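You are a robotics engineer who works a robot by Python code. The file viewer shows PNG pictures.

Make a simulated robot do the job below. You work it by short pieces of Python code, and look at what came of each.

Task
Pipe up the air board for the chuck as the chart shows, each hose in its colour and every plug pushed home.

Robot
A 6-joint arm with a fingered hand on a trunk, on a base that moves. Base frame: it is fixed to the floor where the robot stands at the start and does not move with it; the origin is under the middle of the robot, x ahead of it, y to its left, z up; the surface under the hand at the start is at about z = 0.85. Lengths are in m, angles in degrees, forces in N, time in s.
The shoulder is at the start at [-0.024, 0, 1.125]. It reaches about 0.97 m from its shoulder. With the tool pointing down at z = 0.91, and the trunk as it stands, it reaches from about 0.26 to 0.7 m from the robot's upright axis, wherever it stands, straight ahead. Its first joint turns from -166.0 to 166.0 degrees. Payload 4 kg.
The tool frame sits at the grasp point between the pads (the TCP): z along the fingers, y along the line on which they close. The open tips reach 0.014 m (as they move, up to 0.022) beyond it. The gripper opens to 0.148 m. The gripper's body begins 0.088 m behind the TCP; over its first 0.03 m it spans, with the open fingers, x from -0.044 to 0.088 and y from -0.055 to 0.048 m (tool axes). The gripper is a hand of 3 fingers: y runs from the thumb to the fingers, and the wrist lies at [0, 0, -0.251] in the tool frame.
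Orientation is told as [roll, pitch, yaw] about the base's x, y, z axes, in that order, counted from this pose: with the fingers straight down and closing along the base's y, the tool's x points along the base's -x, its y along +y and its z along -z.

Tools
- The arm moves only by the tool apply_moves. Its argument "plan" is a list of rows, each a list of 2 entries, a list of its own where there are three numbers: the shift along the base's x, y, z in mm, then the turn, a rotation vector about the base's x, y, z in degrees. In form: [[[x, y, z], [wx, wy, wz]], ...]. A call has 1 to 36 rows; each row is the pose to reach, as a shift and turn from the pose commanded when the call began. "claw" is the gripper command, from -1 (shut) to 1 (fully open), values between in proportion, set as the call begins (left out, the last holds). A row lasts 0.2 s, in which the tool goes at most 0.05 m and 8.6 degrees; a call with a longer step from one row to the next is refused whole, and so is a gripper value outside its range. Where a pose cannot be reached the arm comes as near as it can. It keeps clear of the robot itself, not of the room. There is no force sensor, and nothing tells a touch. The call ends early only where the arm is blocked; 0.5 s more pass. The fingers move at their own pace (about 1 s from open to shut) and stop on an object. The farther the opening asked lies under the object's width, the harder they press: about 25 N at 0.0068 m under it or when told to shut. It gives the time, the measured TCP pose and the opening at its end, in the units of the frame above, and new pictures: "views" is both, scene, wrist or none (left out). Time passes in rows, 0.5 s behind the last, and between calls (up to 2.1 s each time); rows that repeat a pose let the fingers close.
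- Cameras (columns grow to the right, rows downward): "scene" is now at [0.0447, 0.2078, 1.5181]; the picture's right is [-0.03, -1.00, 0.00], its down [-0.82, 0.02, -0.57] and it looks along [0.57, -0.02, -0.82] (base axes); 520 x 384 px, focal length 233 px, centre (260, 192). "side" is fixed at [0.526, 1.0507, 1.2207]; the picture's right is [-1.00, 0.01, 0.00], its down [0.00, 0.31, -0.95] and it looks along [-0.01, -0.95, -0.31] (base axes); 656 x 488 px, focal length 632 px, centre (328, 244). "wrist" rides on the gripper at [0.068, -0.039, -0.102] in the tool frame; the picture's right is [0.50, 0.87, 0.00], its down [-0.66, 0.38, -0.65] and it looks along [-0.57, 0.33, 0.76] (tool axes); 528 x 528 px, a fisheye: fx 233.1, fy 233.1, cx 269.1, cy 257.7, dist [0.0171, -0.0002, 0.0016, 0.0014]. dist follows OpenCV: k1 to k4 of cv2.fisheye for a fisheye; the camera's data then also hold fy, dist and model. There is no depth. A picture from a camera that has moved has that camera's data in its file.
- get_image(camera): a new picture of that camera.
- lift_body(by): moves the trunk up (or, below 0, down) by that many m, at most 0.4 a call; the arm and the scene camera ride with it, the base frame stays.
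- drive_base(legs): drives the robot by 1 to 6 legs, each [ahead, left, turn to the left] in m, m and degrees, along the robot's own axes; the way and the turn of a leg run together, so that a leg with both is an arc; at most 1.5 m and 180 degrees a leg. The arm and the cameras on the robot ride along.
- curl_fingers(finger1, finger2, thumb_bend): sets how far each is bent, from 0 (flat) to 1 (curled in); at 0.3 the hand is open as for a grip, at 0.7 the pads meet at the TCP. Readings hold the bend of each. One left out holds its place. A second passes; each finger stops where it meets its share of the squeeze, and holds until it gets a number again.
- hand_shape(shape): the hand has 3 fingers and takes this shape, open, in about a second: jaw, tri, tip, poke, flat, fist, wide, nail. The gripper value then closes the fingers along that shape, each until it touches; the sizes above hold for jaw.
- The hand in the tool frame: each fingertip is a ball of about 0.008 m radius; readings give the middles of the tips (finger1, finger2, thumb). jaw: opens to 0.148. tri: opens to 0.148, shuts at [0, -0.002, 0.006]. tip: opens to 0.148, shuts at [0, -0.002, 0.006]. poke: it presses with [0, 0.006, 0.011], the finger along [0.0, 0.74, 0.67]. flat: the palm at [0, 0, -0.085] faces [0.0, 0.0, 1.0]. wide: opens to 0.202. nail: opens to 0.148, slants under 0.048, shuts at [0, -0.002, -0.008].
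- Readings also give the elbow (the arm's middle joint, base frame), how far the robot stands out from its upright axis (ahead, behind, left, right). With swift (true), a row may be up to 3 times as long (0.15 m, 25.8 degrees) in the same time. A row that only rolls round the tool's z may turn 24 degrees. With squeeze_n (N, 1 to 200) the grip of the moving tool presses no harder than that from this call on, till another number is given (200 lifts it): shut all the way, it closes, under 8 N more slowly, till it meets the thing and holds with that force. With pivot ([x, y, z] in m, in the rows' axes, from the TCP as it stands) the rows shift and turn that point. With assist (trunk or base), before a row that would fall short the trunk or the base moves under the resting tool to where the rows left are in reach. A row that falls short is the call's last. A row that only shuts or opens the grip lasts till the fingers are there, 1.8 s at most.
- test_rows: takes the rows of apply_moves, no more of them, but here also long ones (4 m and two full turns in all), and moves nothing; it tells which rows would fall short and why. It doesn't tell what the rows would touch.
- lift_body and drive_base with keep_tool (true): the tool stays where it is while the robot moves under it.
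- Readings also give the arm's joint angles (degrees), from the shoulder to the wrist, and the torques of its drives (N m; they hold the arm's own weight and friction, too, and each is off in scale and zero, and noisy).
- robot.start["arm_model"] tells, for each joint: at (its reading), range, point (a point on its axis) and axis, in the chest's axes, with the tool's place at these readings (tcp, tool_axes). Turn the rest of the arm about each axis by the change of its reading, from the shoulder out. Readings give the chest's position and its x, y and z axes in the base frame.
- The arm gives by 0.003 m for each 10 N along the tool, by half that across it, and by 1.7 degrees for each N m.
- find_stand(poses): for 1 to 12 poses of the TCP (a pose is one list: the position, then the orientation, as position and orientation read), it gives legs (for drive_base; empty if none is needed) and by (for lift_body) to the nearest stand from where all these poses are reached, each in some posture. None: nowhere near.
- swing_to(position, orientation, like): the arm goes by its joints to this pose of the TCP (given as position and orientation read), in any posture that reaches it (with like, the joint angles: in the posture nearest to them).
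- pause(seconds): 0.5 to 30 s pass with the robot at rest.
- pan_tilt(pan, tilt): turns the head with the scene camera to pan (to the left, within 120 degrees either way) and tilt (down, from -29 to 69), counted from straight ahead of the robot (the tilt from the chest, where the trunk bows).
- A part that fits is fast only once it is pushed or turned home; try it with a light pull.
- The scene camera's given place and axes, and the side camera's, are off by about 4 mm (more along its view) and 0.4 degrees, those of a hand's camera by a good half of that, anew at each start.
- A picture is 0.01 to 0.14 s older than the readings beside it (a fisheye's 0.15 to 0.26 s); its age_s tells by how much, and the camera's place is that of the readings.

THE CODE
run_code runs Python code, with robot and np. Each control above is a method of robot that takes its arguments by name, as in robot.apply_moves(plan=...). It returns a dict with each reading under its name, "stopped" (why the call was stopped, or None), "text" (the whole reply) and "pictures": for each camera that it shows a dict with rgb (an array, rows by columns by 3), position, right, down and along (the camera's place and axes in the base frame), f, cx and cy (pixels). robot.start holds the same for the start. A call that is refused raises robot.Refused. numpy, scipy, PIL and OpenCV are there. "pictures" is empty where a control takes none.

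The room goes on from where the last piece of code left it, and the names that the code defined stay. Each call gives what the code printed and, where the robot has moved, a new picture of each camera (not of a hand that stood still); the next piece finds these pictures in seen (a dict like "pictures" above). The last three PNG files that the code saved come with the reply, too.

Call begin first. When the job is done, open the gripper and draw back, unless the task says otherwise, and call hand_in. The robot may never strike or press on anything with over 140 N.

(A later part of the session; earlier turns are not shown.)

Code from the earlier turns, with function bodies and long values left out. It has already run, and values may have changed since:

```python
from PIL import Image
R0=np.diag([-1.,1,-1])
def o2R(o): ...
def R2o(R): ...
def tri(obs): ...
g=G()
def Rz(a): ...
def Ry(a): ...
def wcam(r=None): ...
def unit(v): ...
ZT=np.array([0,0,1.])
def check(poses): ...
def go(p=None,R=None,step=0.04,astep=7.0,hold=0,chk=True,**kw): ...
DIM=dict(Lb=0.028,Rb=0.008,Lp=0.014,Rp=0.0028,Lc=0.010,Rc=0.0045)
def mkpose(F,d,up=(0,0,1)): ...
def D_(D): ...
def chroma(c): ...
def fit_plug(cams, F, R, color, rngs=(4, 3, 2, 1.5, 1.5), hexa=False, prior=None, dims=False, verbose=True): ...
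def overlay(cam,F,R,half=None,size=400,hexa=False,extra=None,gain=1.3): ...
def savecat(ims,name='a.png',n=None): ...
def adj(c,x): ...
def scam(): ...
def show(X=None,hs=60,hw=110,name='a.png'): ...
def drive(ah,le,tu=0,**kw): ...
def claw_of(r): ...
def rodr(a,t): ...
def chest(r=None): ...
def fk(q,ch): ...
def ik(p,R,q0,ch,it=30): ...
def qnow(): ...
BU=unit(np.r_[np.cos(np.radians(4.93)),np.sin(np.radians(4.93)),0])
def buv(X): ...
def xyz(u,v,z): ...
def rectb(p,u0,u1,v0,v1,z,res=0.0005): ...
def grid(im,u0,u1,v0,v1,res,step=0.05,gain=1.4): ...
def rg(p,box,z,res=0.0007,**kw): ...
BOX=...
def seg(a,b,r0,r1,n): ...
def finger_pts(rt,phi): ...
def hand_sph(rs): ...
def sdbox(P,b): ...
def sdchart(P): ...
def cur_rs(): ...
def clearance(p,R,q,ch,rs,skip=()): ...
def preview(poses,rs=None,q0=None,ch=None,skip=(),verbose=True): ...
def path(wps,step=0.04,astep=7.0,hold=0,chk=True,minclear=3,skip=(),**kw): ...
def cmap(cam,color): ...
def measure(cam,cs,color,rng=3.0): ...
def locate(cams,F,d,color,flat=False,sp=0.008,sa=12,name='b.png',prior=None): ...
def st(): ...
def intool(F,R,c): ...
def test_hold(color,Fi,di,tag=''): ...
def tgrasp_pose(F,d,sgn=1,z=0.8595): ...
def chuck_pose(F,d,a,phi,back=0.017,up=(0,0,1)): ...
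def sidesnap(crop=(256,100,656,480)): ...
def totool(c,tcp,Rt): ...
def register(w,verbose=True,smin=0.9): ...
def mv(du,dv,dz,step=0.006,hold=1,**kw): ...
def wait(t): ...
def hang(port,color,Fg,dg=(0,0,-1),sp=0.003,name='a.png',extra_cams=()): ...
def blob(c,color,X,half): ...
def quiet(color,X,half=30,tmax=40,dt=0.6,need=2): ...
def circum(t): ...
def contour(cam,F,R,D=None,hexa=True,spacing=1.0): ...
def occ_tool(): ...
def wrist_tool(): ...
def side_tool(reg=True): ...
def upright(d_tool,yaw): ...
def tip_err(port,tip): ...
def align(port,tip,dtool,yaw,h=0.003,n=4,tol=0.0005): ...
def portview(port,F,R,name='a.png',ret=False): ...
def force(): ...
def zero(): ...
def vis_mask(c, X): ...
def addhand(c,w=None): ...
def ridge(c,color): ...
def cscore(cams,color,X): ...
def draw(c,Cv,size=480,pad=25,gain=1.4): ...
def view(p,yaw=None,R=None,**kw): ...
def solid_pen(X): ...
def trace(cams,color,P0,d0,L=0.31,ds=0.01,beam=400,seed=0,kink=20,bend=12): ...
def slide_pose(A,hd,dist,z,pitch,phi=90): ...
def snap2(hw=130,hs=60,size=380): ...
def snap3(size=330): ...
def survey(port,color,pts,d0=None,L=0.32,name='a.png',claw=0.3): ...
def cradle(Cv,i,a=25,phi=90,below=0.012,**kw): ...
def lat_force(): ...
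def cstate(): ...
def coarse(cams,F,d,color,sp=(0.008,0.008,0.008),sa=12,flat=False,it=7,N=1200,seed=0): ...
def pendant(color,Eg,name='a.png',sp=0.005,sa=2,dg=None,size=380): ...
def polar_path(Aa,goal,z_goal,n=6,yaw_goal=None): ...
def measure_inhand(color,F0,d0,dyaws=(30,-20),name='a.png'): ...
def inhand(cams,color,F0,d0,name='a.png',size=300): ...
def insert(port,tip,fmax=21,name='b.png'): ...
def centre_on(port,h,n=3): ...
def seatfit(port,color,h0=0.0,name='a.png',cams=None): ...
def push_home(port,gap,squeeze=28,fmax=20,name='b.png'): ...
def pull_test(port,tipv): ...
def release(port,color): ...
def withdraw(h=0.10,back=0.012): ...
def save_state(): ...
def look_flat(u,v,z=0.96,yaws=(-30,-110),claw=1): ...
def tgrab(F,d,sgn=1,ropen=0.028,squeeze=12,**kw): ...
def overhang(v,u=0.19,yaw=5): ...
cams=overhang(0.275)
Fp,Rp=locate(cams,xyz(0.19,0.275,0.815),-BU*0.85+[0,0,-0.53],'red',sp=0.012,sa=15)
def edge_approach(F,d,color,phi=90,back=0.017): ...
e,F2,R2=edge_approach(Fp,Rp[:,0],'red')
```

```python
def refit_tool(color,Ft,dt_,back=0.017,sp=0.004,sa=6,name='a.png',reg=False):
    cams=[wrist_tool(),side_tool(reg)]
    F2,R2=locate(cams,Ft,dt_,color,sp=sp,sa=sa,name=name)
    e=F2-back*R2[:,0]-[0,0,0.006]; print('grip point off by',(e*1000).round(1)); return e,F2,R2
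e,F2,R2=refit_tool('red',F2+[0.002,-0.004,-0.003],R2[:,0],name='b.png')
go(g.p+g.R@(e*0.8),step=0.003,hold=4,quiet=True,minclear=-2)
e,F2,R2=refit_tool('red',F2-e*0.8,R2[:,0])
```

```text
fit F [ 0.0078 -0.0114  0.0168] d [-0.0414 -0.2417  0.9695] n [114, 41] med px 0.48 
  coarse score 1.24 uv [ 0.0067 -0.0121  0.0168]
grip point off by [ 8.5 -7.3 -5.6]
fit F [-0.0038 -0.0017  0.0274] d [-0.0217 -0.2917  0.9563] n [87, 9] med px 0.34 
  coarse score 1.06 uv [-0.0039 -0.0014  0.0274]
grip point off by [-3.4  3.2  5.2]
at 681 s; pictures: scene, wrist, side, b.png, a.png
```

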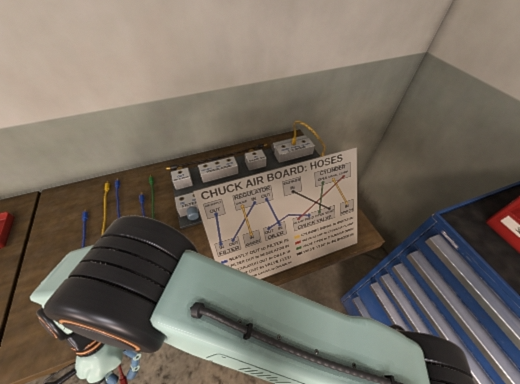

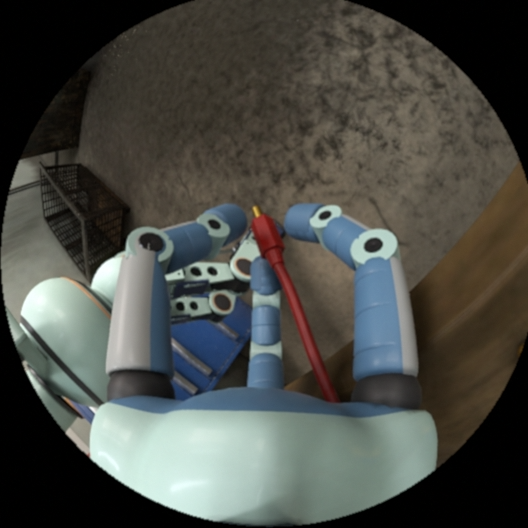

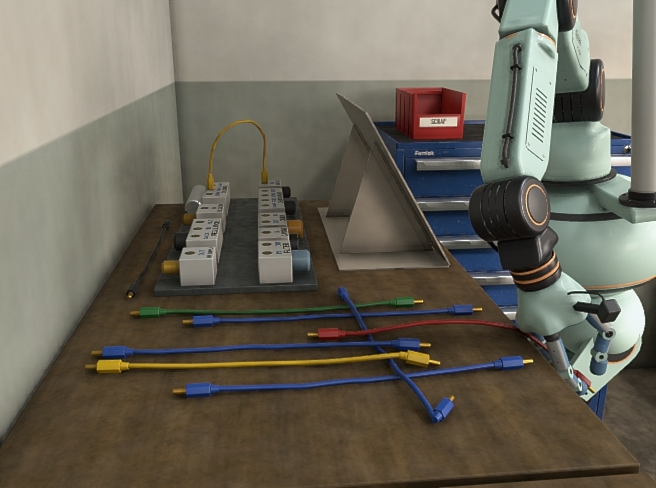

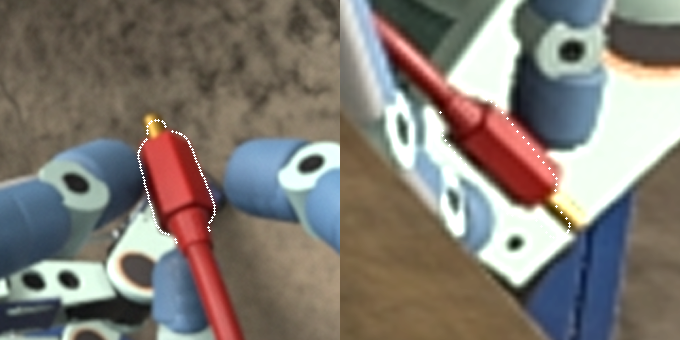

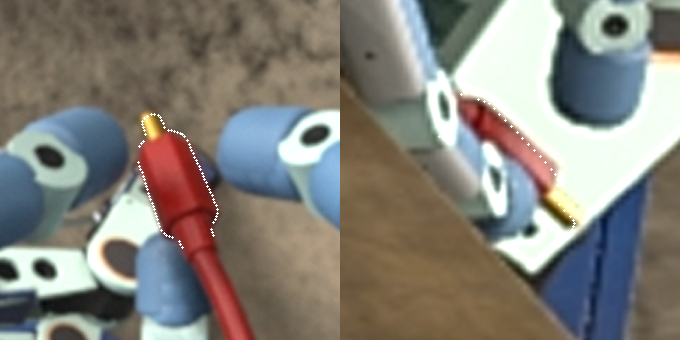

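```python
go(g.p+g.R@(e*0.6),step=0.003,hold=4,quiet=True,minclear=-2)
e,F2,R2=refit_tool('red',F2-e*0.7,R2[:,0],name='b.png',sp=0.003)
if np.hypot(e[0],e[1])<0.0035 and abs(e[2])<0.004:
    go(hold=5,chk=False,claw=-1,squeeze_n=25,quiet=True); cstate()
    go(g.p+[-0.005,0,0.05],step=0.012,hold=1,chk=False,quiet=True); cstate(); show(hw=70,hs=40)
```

```text
fit F [-0.0044 -0.0014  0.0262] d [-0.0557 -0.2647  0.9627] n [81, 13] med px 0.29 
  coarse score 1.14 uv [-0.0045 -0.001   0.0262]
grip point off by [-3.5  3.1  3.8]
at 682 s; pictures: scene, wrist, side, b.png
```

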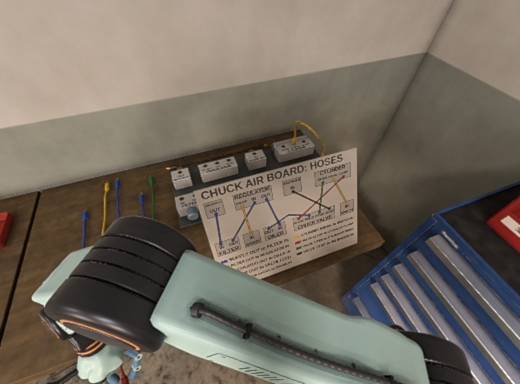

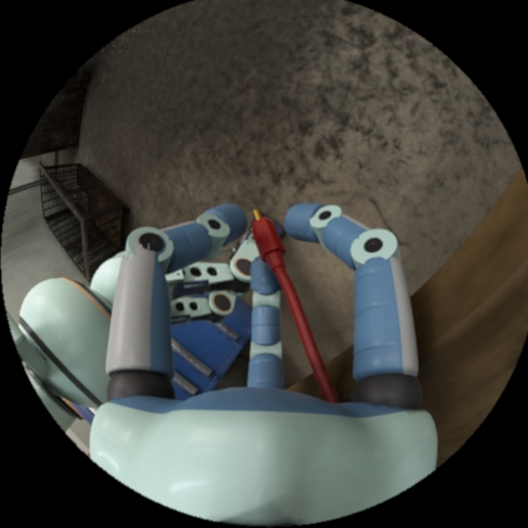

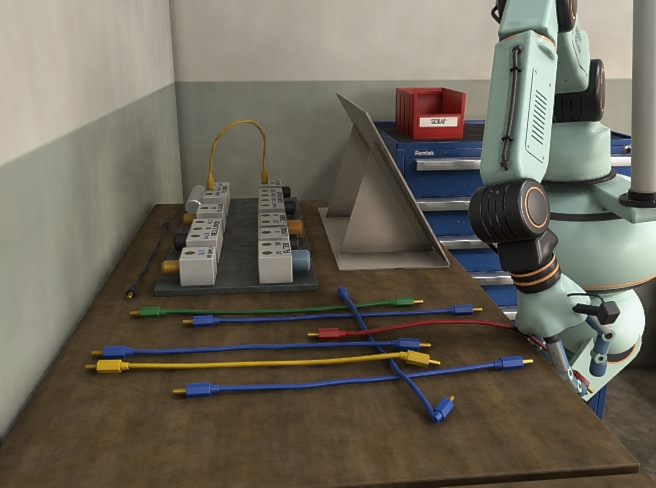

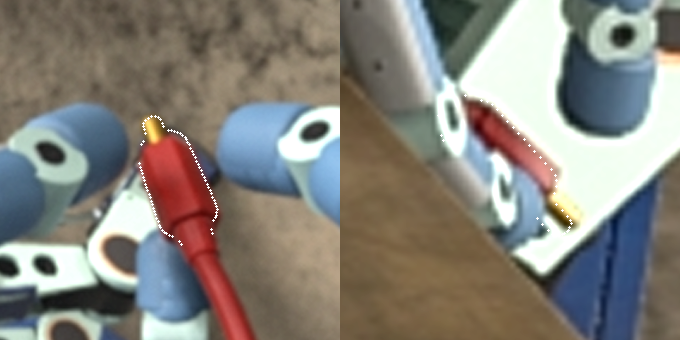

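```python
go(g.p+g.R@np.array([-0.002,-0.001,0.004]),step=0.003,hold=3,quiet=True,minclear=-2)
e,F2,R2=refit_tool('red',F2-[-0.002,-0.001,0.004],R2[:,0],name='b.png',sp=0.003)
if np.hypot(e[0],e[1])<0.0055 and abs(e[2])<0.0035:
    go(hold=5,chk=False,claw=-1,squeeze_n=25,quiet=True); cstate()
    go(g.p+[-0.005,0,0.05],step=0.012,hold=1,chk=False,quiet=True); cstate(); show(hw=70,hs=40)
```

```text
fit F [-0.0035 -0.001   0.0224] d [-0.0277 -0.296   0.9548] n [87, 12] med px 0.27 
  coarse score 1.13 uv [-0.0036 -0.0007  0.0224]
grip point off by [-3.   4.1  0.2]
tips [[10.2, 6.5, 5.9], [-11.6, 5.9, 5.7], [0.3, -8.4, 4.0]] centre [-0.6  2.9] R 11.4 angles [ 18. 165. -85.]
tips [[10.2, 6.5, 5.9], [-11.0, 7.0, 5.5], [0.3, -8.4, 4.0]] centre [-0.5  2.9] R 11.3 angles [ 19. 159. -86.]
at 687 s; pictures: scene, wrist, side, b.png, a.png
```

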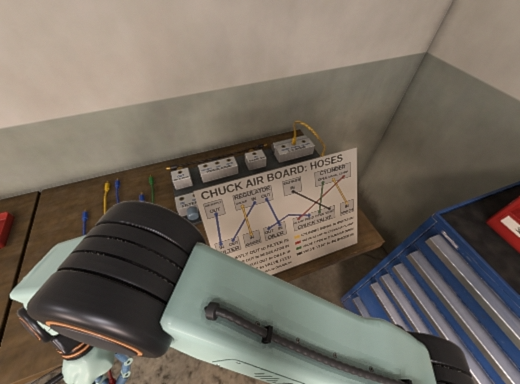

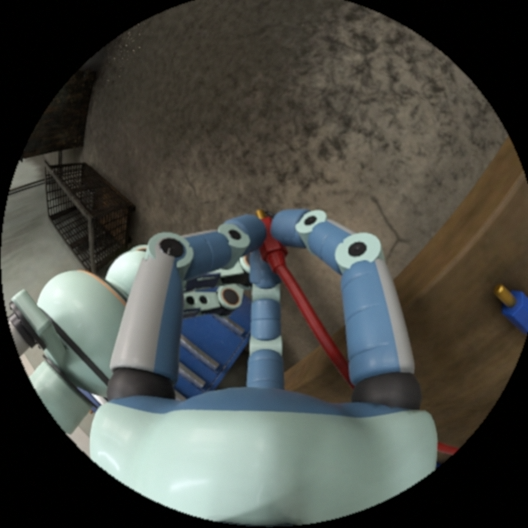

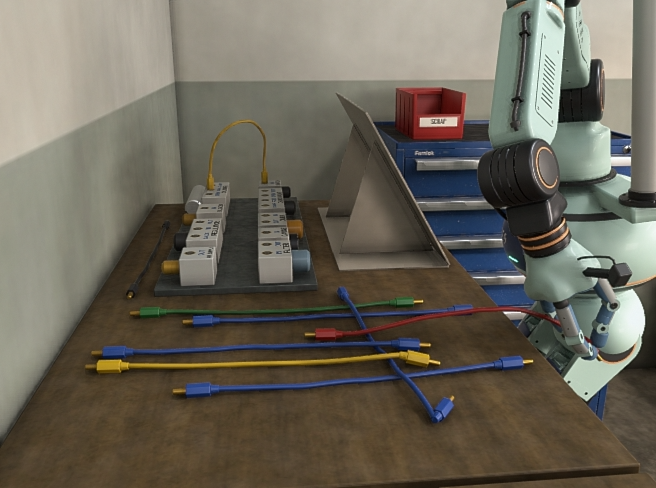

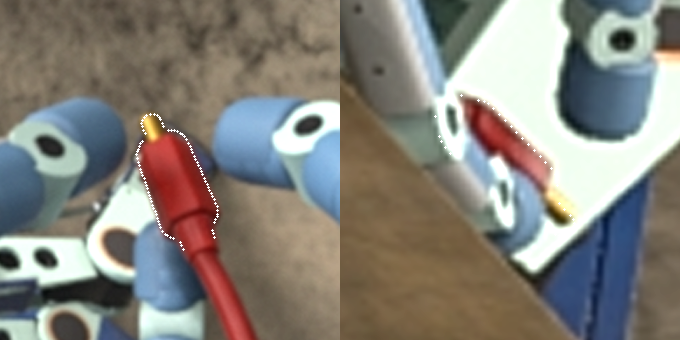

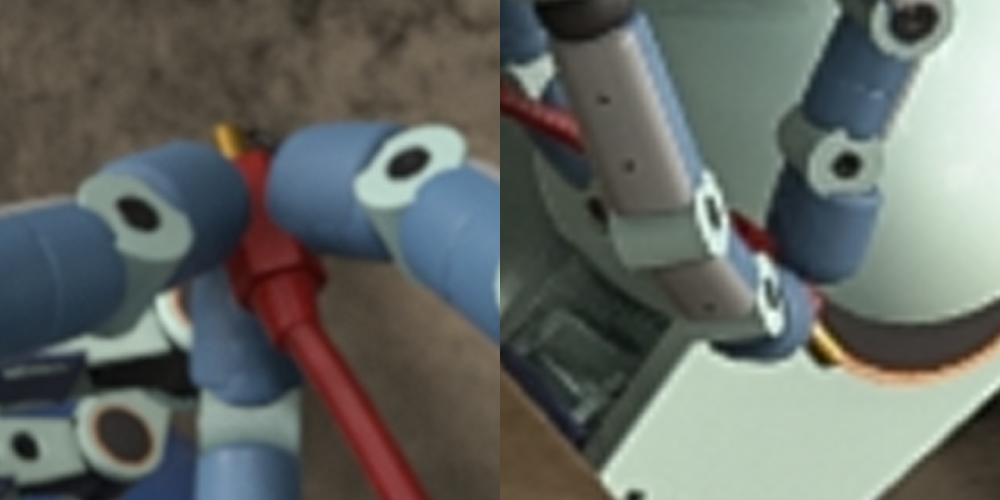

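```python
import inspect,types
names=[k for k,v in globals().items() if isinstance(v,types.FunctionType) and not k.startswith('_')]
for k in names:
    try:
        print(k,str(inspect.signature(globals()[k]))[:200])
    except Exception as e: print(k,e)
print(g.p,R2o(g.R))
print({k:v for k,v in g.last.items() if k not in('pictures','text')})
```

```text
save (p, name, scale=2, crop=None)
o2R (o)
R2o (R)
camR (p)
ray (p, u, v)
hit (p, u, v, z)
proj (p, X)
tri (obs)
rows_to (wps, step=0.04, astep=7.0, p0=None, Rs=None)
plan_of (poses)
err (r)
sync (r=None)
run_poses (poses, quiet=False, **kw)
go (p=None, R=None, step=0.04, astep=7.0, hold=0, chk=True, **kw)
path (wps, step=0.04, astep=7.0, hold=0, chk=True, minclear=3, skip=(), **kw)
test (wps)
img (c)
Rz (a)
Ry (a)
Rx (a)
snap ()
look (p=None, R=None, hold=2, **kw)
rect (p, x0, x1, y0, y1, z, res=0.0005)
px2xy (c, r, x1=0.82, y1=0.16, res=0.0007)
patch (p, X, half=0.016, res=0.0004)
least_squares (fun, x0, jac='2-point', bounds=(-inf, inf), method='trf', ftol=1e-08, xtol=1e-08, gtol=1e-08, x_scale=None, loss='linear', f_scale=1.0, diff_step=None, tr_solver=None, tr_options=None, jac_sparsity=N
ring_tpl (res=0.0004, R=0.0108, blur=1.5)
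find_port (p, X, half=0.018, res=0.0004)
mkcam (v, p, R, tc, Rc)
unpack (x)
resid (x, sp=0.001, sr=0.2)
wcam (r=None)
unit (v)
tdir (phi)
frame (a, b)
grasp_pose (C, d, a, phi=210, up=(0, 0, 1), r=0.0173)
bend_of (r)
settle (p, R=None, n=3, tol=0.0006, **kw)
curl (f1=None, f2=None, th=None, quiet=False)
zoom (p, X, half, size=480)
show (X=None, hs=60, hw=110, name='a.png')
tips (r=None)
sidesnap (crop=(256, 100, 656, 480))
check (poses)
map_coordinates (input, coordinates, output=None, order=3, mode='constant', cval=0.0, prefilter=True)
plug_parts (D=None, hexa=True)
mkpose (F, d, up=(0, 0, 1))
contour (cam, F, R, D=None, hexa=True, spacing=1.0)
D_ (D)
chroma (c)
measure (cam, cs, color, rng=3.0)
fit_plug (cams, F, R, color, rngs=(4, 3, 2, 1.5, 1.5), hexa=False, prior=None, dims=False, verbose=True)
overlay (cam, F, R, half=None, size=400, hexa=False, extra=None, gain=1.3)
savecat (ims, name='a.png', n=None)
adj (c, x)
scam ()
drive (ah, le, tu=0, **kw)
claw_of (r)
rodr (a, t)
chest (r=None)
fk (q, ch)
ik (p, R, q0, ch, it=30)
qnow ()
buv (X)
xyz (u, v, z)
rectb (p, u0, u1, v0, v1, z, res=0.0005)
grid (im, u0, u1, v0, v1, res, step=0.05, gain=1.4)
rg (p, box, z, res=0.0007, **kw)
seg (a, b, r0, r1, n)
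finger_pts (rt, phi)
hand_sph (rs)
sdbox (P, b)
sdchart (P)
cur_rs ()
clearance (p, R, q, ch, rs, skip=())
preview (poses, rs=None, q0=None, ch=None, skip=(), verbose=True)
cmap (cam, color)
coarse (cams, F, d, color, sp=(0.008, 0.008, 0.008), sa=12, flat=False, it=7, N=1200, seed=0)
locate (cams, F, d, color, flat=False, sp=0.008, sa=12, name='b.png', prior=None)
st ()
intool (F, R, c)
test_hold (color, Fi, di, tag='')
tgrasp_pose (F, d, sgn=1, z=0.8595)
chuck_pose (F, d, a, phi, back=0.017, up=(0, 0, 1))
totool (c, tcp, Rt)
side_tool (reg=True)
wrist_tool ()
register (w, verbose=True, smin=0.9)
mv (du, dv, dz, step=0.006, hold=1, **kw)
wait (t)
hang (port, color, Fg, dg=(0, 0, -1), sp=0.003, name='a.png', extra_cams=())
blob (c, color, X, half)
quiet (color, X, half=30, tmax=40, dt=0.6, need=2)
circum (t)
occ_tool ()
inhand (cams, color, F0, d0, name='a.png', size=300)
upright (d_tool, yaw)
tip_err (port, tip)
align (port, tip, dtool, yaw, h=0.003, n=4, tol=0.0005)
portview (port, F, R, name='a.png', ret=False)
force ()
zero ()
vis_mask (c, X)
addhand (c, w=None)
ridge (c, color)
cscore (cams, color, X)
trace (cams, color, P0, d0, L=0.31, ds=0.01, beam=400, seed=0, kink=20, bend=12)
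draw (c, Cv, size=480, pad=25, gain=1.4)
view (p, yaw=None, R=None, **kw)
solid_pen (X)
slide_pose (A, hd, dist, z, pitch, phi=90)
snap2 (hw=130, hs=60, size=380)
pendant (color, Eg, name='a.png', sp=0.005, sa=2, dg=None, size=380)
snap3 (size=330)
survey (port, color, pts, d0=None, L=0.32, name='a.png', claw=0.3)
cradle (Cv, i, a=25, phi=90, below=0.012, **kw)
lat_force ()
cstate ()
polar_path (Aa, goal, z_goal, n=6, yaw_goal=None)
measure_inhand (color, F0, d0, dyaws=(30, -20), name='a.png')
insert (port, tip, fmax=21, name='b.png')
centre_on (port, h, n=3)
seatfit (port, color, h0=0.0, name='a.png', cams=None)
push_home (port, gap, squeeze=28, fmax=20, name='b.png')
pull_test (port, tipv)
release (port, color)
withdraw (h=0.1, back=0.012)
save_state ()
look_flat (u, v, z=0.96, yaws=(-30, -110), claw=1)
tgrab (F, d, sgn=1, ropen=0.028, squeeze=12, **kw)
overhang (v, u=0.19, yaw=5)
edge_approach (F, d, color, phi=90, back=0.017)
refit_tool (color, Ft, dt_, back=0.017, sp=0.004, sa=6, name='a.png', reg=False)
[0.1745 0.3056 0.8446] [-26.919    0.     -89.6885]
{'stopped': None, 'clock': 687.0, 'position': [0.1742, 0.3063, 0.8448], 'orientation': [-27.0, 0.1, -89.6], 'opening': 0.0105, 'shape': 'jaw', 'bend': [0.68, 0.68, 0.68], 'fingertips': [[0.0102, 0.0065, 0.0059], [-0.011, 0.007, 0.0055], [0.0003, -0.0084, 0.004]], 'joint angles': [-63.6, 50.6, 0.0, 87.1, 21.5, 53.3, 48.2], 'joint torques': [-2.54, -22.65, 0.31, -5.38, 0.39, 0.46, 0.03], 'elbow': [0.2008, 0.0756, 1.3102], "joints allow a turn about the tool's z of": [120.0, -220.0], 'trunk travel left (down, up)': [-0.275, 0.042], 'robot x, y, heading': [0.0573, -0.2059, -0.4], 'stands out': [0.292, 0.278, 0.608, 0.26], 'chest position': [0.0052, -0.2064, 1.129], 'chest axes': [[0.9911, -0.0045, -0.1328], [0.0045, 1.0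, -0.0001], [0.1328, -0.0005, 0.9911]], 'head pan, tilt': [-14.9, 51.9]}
at 687 s; pictures: none, as the robot has not moved
```

```python
ims=[]
print(BOX.keys())
go(xyz(0.205,0.29,0.90),None,step=0.015,quiet=True,minclear=-3); cstate(); snap2()
go(xyz(0.24,0.29,0.99),Rz(-90)@R0,step=0.02,astep=5,quiet=True); cstate(); snap2()
go(xyz(0.30,0.28,1.10),Rz(-90)@R0,step=0.02,quiet=True); cstate(); snap2()
savecat(ims,'a.png')
print(buv(g.p))
```

```text
dict_keys(['supply', 'reg', 'sil', 'cyl', 'filter', 'gauge', 'oiler', 'valve', 'switch', 'knobs', 'board', 'table', 'wall', 'tray'])
tips [[10.5, 6.3, 6.1], [-10.6, 8.2, 4.3], [0.3, -8.4, 4.0]] centre [-0.4  3. ] R 11.4 angles [ 17. 153. -86.]
tips [[8.7, 6.8, 4.8], [-11.1, 7.3, 4.9], [0.3, -8.4, 4.0]] centre [-1.3  2.4] R 10.9 angles [ 24. 153. -81.]
tips [[8.1, 6.6, 5.0], [-10.8, 7.0, 5.1], [0.3, -8.4, 4.0]] centre [-1.5  2. ] R 10.6 angles [ 26. 152. -80.]
[0.3  0.28 1.1 ]
at 694 s; pictures: scene, wrist, side, a.png
```

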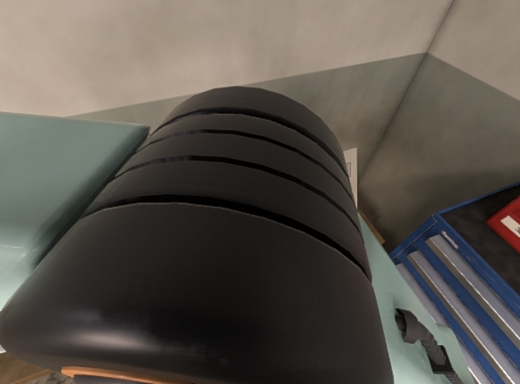

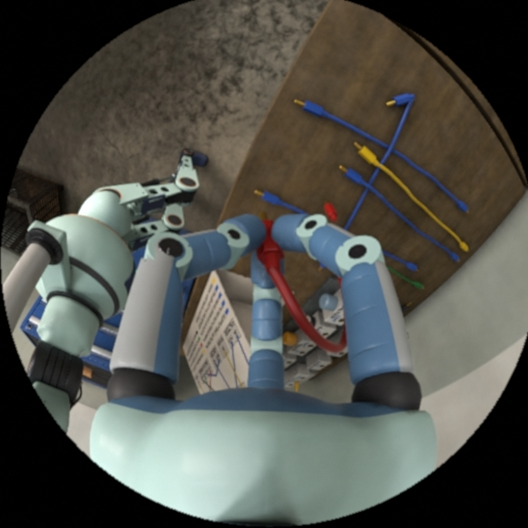

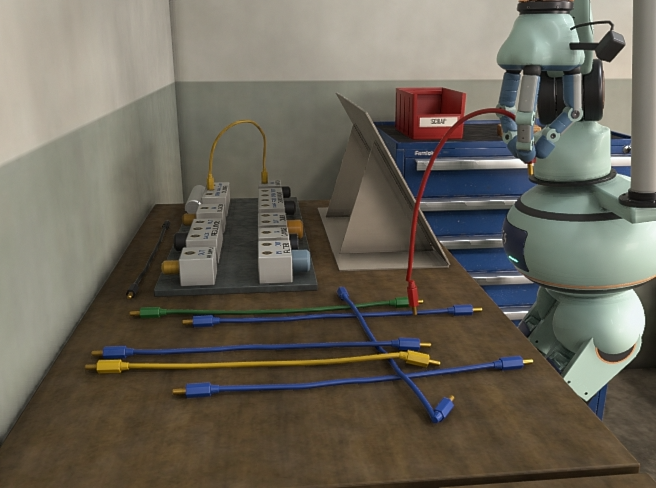

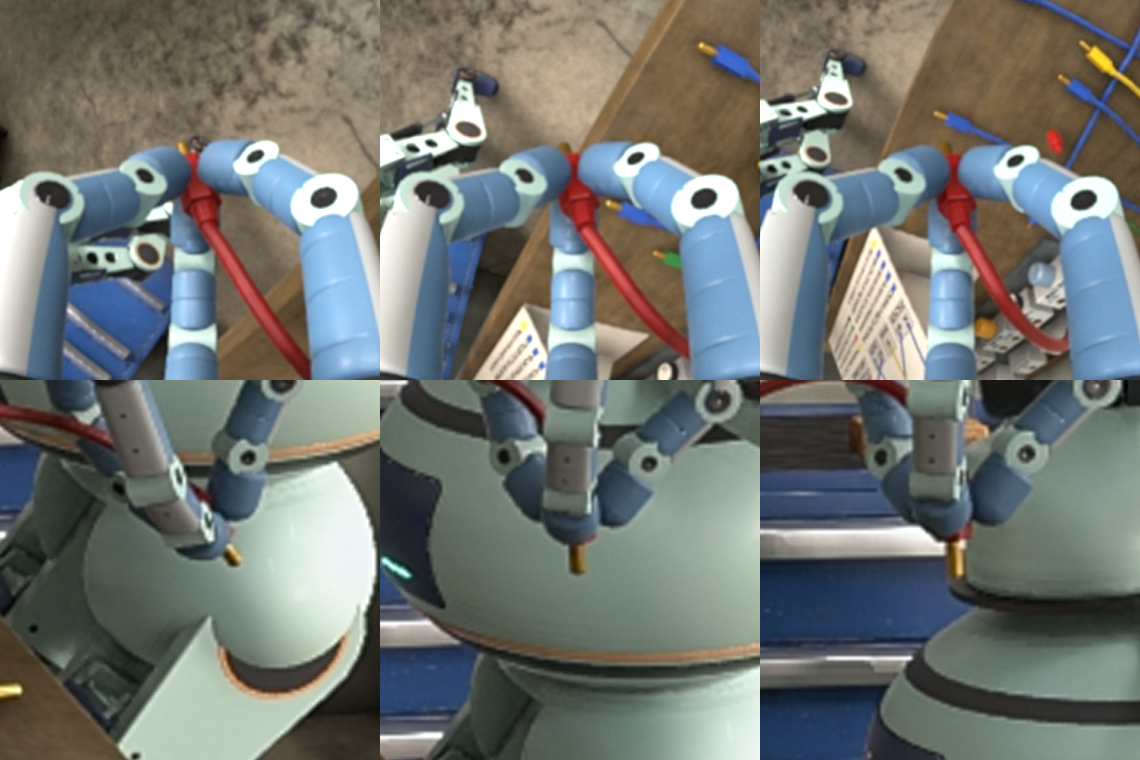

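```python
go(xyz(0.33,0.27,1.19),Rz(-90)@R0,step=0.02,quiet=True); 
go(xyz(0.47,0.22,1.19),Rz(-60)@R0,step=0.015,astep=3,quiet=True); cstate()
drive(0.09,0)
print(buv(g.p),g.last['joint angles'])
wait(1)
Fi,Ri=measure_inhand('red',np.array([-0.0015,0.002,0.022]),np.array([0,0,1.]),dyaws=(25,-25))
```

```text
tips [[9.6, 5.2, 4.0], [-10.2, 7.5, 5.1], [-0.4, -10.3, 6.2]] centre [-0.9  1. ] R 11.3 angles [ 22. 145. -87.]
base [0.151, -0.2067, -0.0] chest [0.0951, -0.2076, 1.1292] tcp [0.5389, 0.2589, 1.1914] None
[0.5592 0.2116 1.1914] [-51.8, 37.5, 0.0, 43.0, -6.0, 94.6, 20.7]
fit F [-0.001  -0.0016  0.0188] d [-0.0161 -0.0789  0.9968] n [50, 34, 55, 32, 36, 52] med px 0.26 
in hand F [-1.  -1.6 18.8] tip [-1.2 -2.7 33.3] tilt xy [-0.9 -4.5] centre [-0.6  0.3  5.1]
at 711 s; pictures: scene, wrist, side, a.png
```

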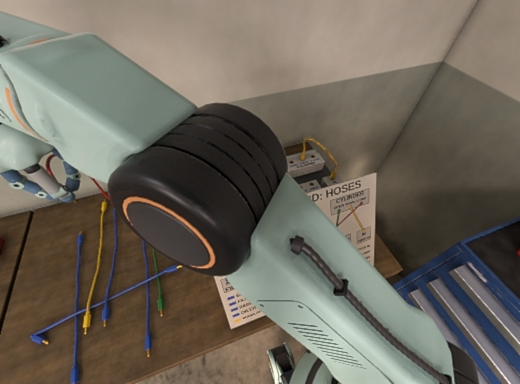

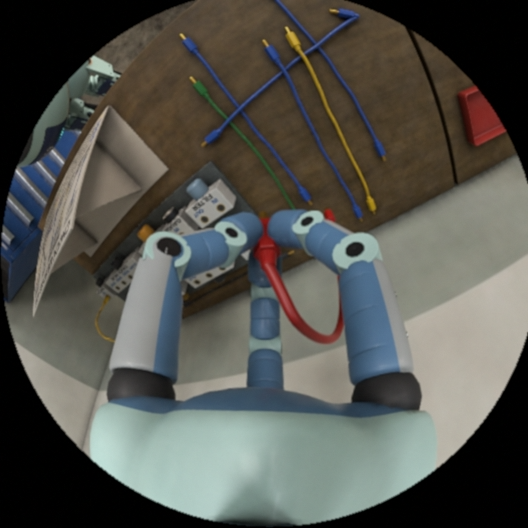

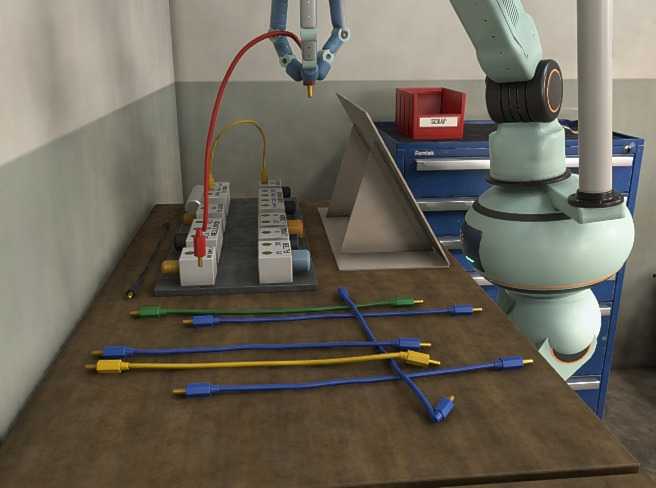

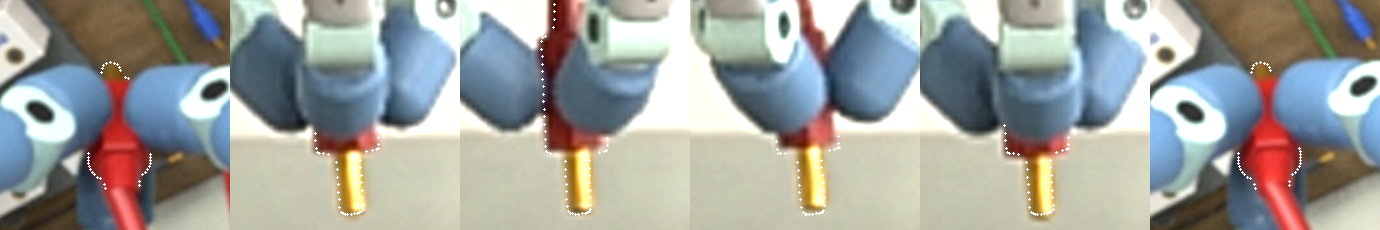

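```python
tip=Fi+DIM['Lp']*Ri[:,0]; dt=Ri[:,0].copy()
ims=[]
go(xyz(0.655,0.14,1.19),Rz(0)@R0,step=0.012,astep=3,quiet=True); 
go(xyz(0.655,-0.114,1.19),Rz(0)@R0,step=0.012,quiet=True,hold=3); cstate()
wait(3)
w=wcam(); s=scam()
savecat([w['rgb'][20:508],s['rgb']],'a.png')
```

```text
tips [[10.3, 3.7, 5.0], [-10.9, 5.9, 5.2], [-0.4, -10.6, 5.1]] centre [-0.7  0.8] R 11.4 angles [ 15. 153. -88.]
at 726 s; pictures: scene, wrist, side, a.png
```

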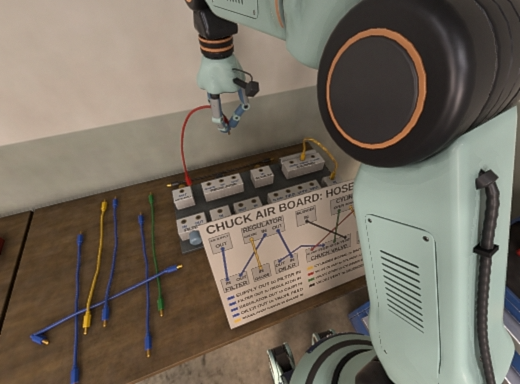

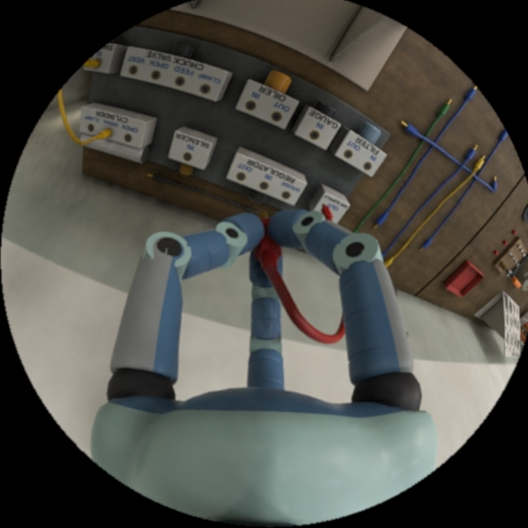

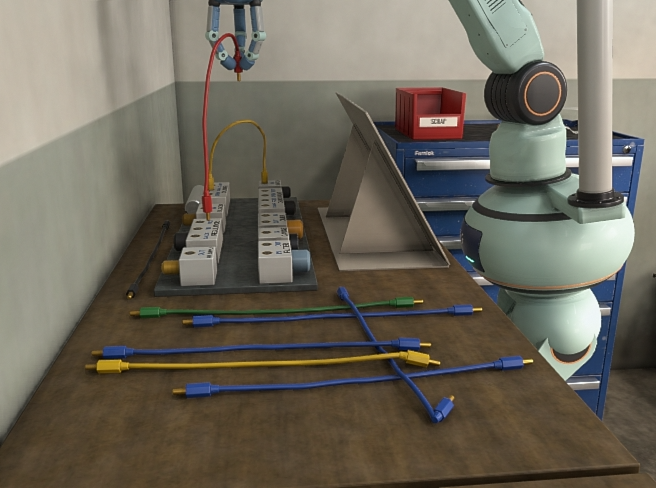

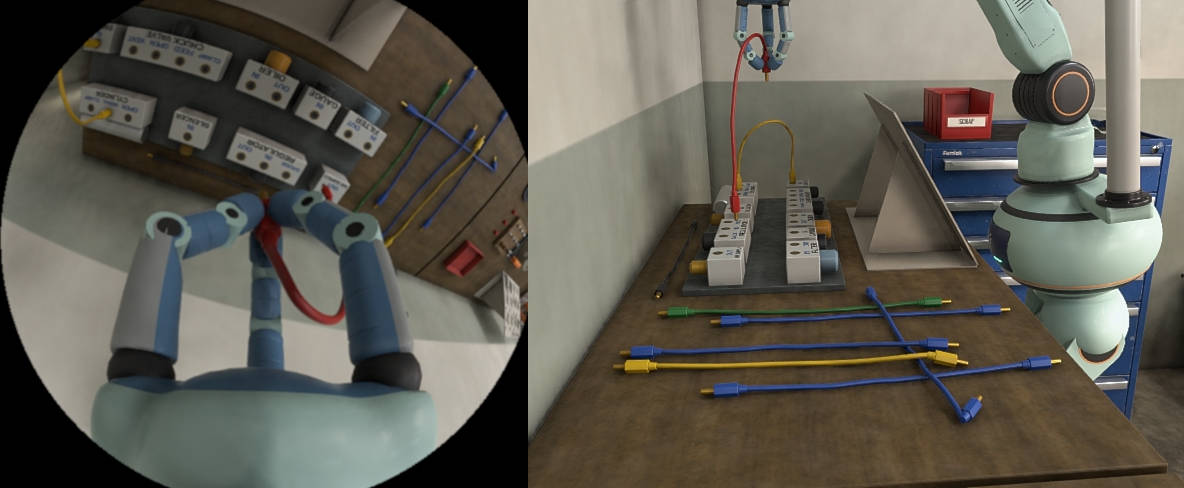

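```python
X=tri([(w,327,213),(s,208,203)]); print(X)
print(buv(X[0] if isinstance(X,tuple) else X), buv(g.p), BOX)
```

```text
(array([0.7029, 0.0731, 0.9764]), [array([ 0.1207, -0.2529]), array([-0.2721, -0.095 ])])
[0.7066 0.0124 0.9764] [ 0.655 -0.114  1.19 ] {'supply': (0.699, 0.77, 0.019, 0.079, 0.85, 0.9068), 'reg': (0.699, 0.77, -0.153, -0.019, 0.85, 0.9068), 'sil': (0.699, 0.77, -0.26, -0.2, 0.85, 0.9068), 'cyl': (0.699, 0.778, -0.462, -0.329, 0.85, 0.9068), 'filter': (0.579, 0.629, -0.003, 0.08, 0.85, 0.9068), 'gauge': (0.579, 0.629, -0.08, -0.021, 0.85, 0.9068), 'oiler': (0.579, 0.629, -0.182, -0.098, 0.85, 0.9068), 'valve': (0.579, 0.629, -0.391, -0.219, 0.85, 0.9068), 'switch': (0.579, 0.629, -0.48, -0.42, 0.85, 0.9068), 'knobs': (0.552, 0.58, -0.465, 0.055, 0.85, 0.9), 'board': (0.545, 0.785, -0.49, 0.08, 0.85, 0.863), 'table': (0.277, 0.9, -0.5, 2, 0.8, 0.851), 'wall': (0.877, 2, -2, 2, 0, 3), 'tray': (0.6, 0.78, 0.66, 0.86, 0.85, 0.885)}
at 726 s; pictures: none, as the robot has not moved
```

```python
ims=[]
def snapS(crop=(120,0,420,330)):
    s=scam(); w=wcam(); g.s=s; g.w=w
    a=np.array(Image.fromarray(s['rgb']).crop(crop).resize((345,380),Image.LANCZOS)); b=np.array(Image.fromarray(np.clip(w['rgb']*1.3,0,255).astype(np.uint8)).crop((100,30,480,410)).resize((345,345),Image.LANCZOS))
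    ims.append(np.vstack([a,b]))
go(xyz(0.645,-0.114,1.19),Rz(15)@R0,step=0.004,astep=1.5,quiet=True,hold=3); wait(2); snapS()
go(xyz(0.645,-0.114,1.11),None,step=0.01,quiet=True,hold=1); snapS()
go(xyz(0.640,-0.15,1.04),None,step=0.01,quiet=True,hold=1); snapS()
go(xyz(0.618,-0.237,0.975),Rz(11)@R0,step=0.01,quiet=True,hold=1); snapS(); cstate()
savecat(ims,'a.png')
```

```text
tips [[10.5, 4.4, 5.7], [-10.9, 5.9, 5.2], [-0.2, -9.8, 4.7]] centre [-0.5  1.5] R 11.3 angles [ 15. 157. -89.]
at 741 s; pictures: scene, wrist, side, a.png
```

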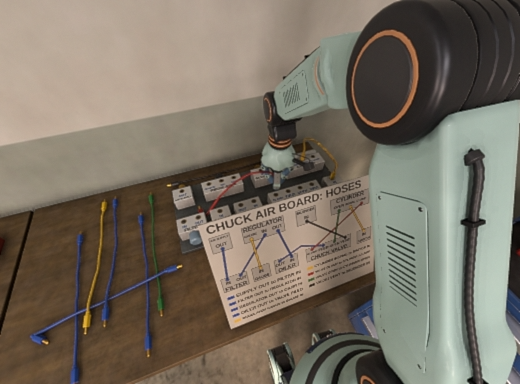

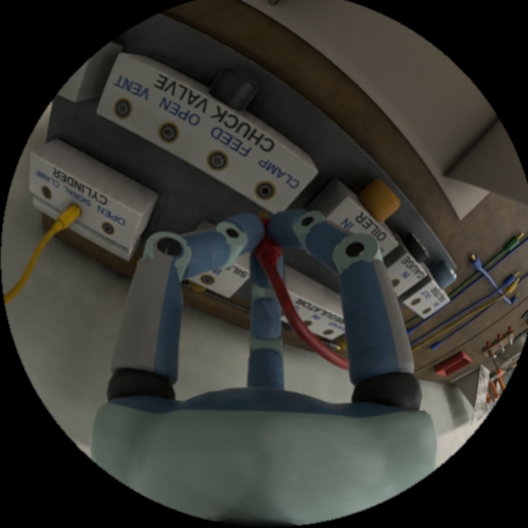

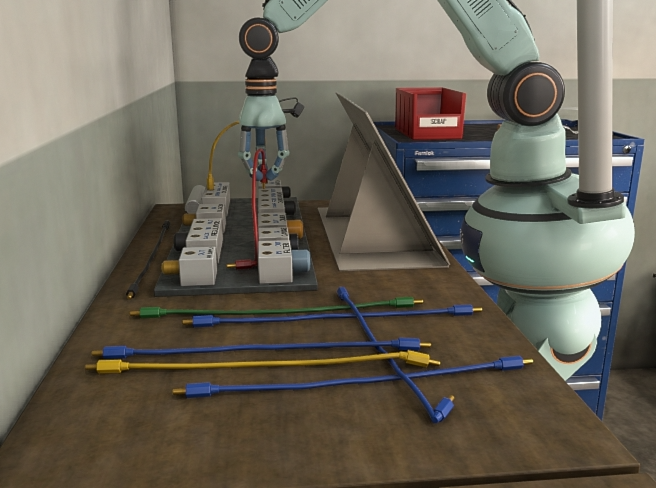

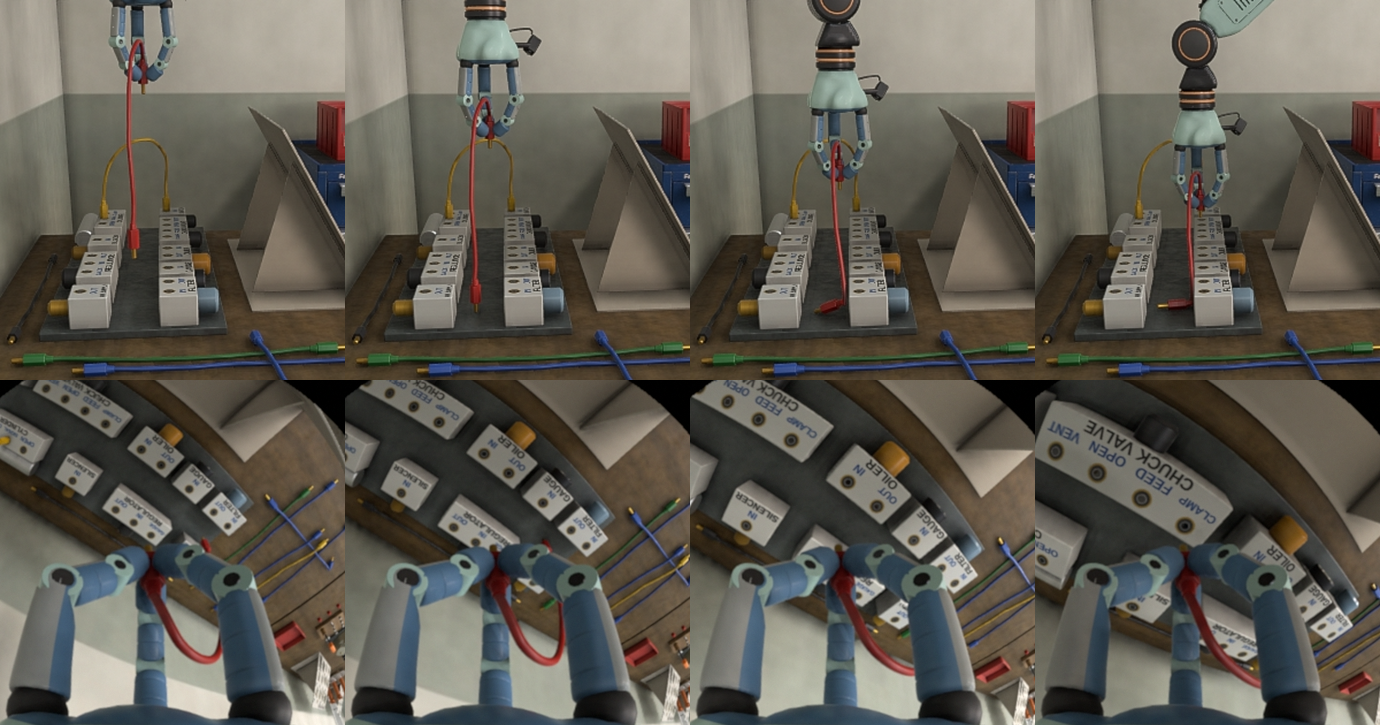

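```python
Fi2,Ri2=measure_inhand('red',Fi,dt,dyaws=(-25,20))
tip=Fi2+DIM['Lp']*Ri2[:,0]; dt=Ri2[:,0].copy()
align('VALVE CLAMP',tip,dt,8)
portview('VALVE CLAMP',Fi2,Ri2,name='b.png')
```

```text
fit F [-0.0005 -0.001   0.0187] d [-0.0393 -0.0781  0.9962] n [39, 35, 26, 29, 35, 42] med px 0.22 
in hand F [-0.5 -1.  18.7] tip [-1.1 -2.2 33.2] tilt xy [-2.3 -4.5] centre [-0.5  1.5  5.2]
tip err uvz [ 0.1 -0.7  3.1]
tip err uvz [0.4 0.2 3.1]
at 753 s; pictures: scene, wrist, side, a.png, b.png
```

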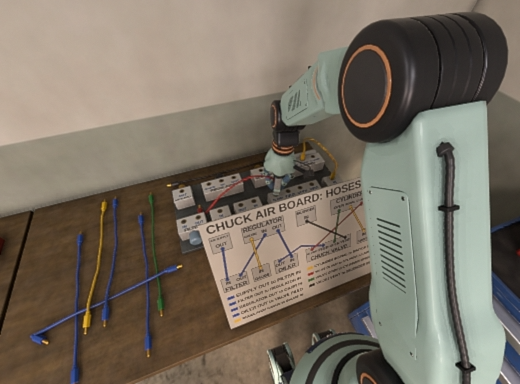

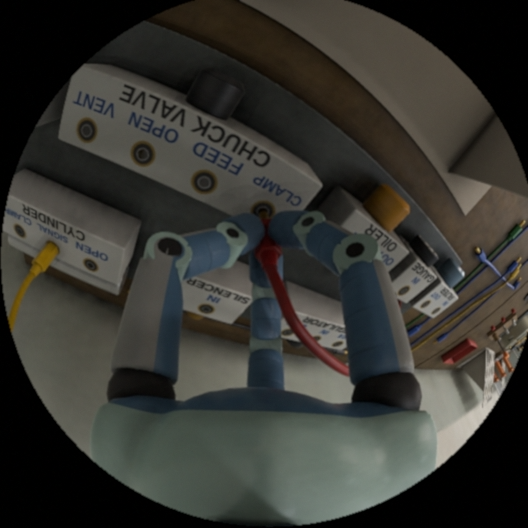

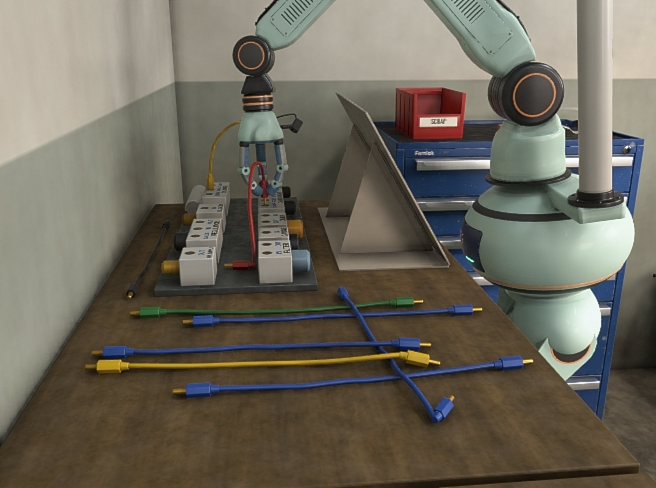

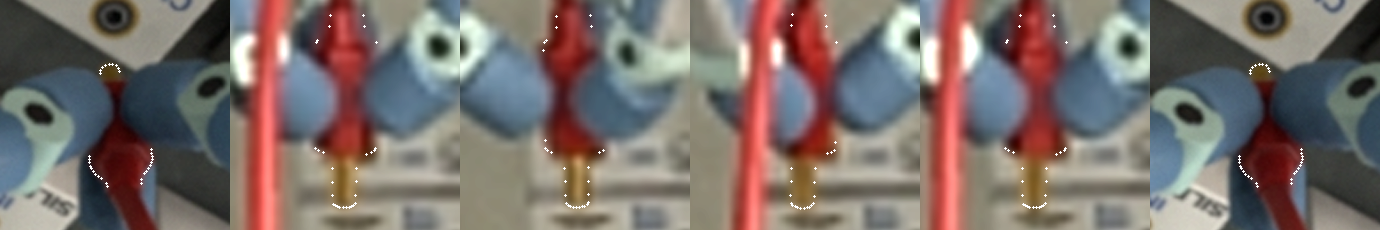

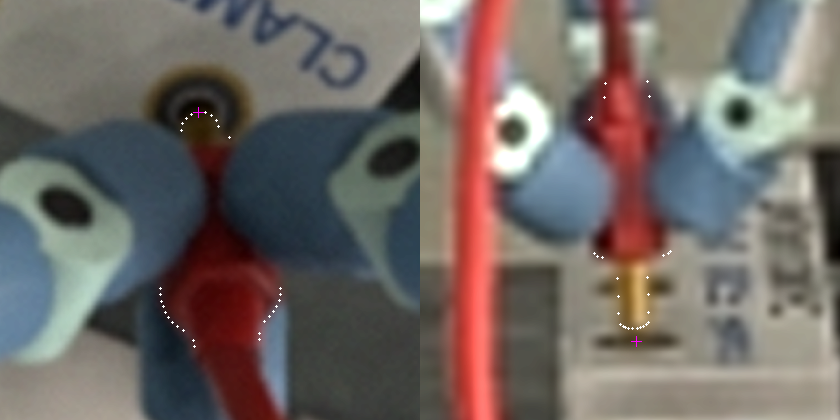

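```python
ok=insert('VALVE CLAMP',tip)
```

```text
0.7/-1N(0.5,0.1) 2.5/-0N(0.4,0.0) 3.6/2N(0.1,-0.5) 4.9/5N(-0.5,-0.2) 6.8/4N(-0.9,-0.1) 8.1/5N(-0.8,-0.7) 8.9/8N(-0.8,-0.1) 9.9/9N(-0.8,-0.3) 10.6/11N(-0.5,0.0) 11.4/14N(-0.5,-0.1) 14.6/10N(-0.5,-0.1) 15.0/14N(-0.5,-0.2) 15.3/17N(-0.8,-0.3) 15.4/21N(-0.7,-0.5) 16.1/24N(-0.6,-0.8)
seated? True
tips [[9.8, 4.9, 4.7], [-10.6, 7.3, 3.5], [0.0, -10.2, 3.7]] centre [-1.   1.2] R 11.4 angles [ 19. 147. -85.]
at 767 s; pictures: scene, wrist, side, b.png
```

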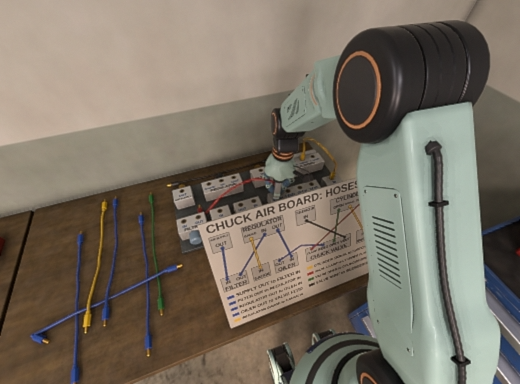

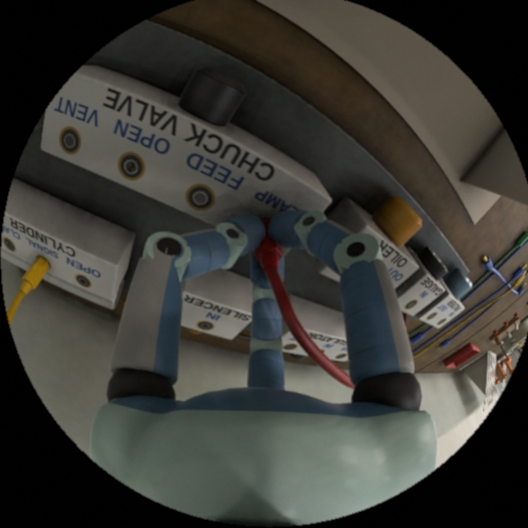

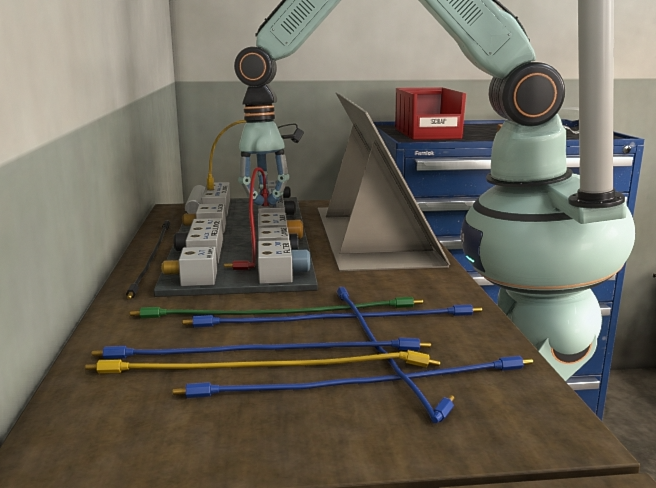

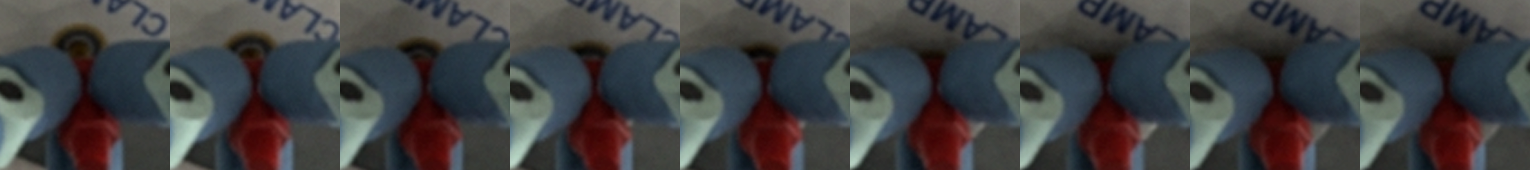

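```python
pull_test('VALVE CLAMP',tip)
gap=release('VALVE CLAMP','red')
withdraw(); save_state()
```

```text
pull and re-press 16.0/18N 15.3/8N 15.2/3N 14.8/-1N 14.6/-4N 14.4/-6N 14.4/1N 14.7/6N 15.1/13N
VALVE CLAMP gap 0.7 mm tilt [4.2 2.8]
at 776 s; pictures: scene, wrist, side, a.png
```

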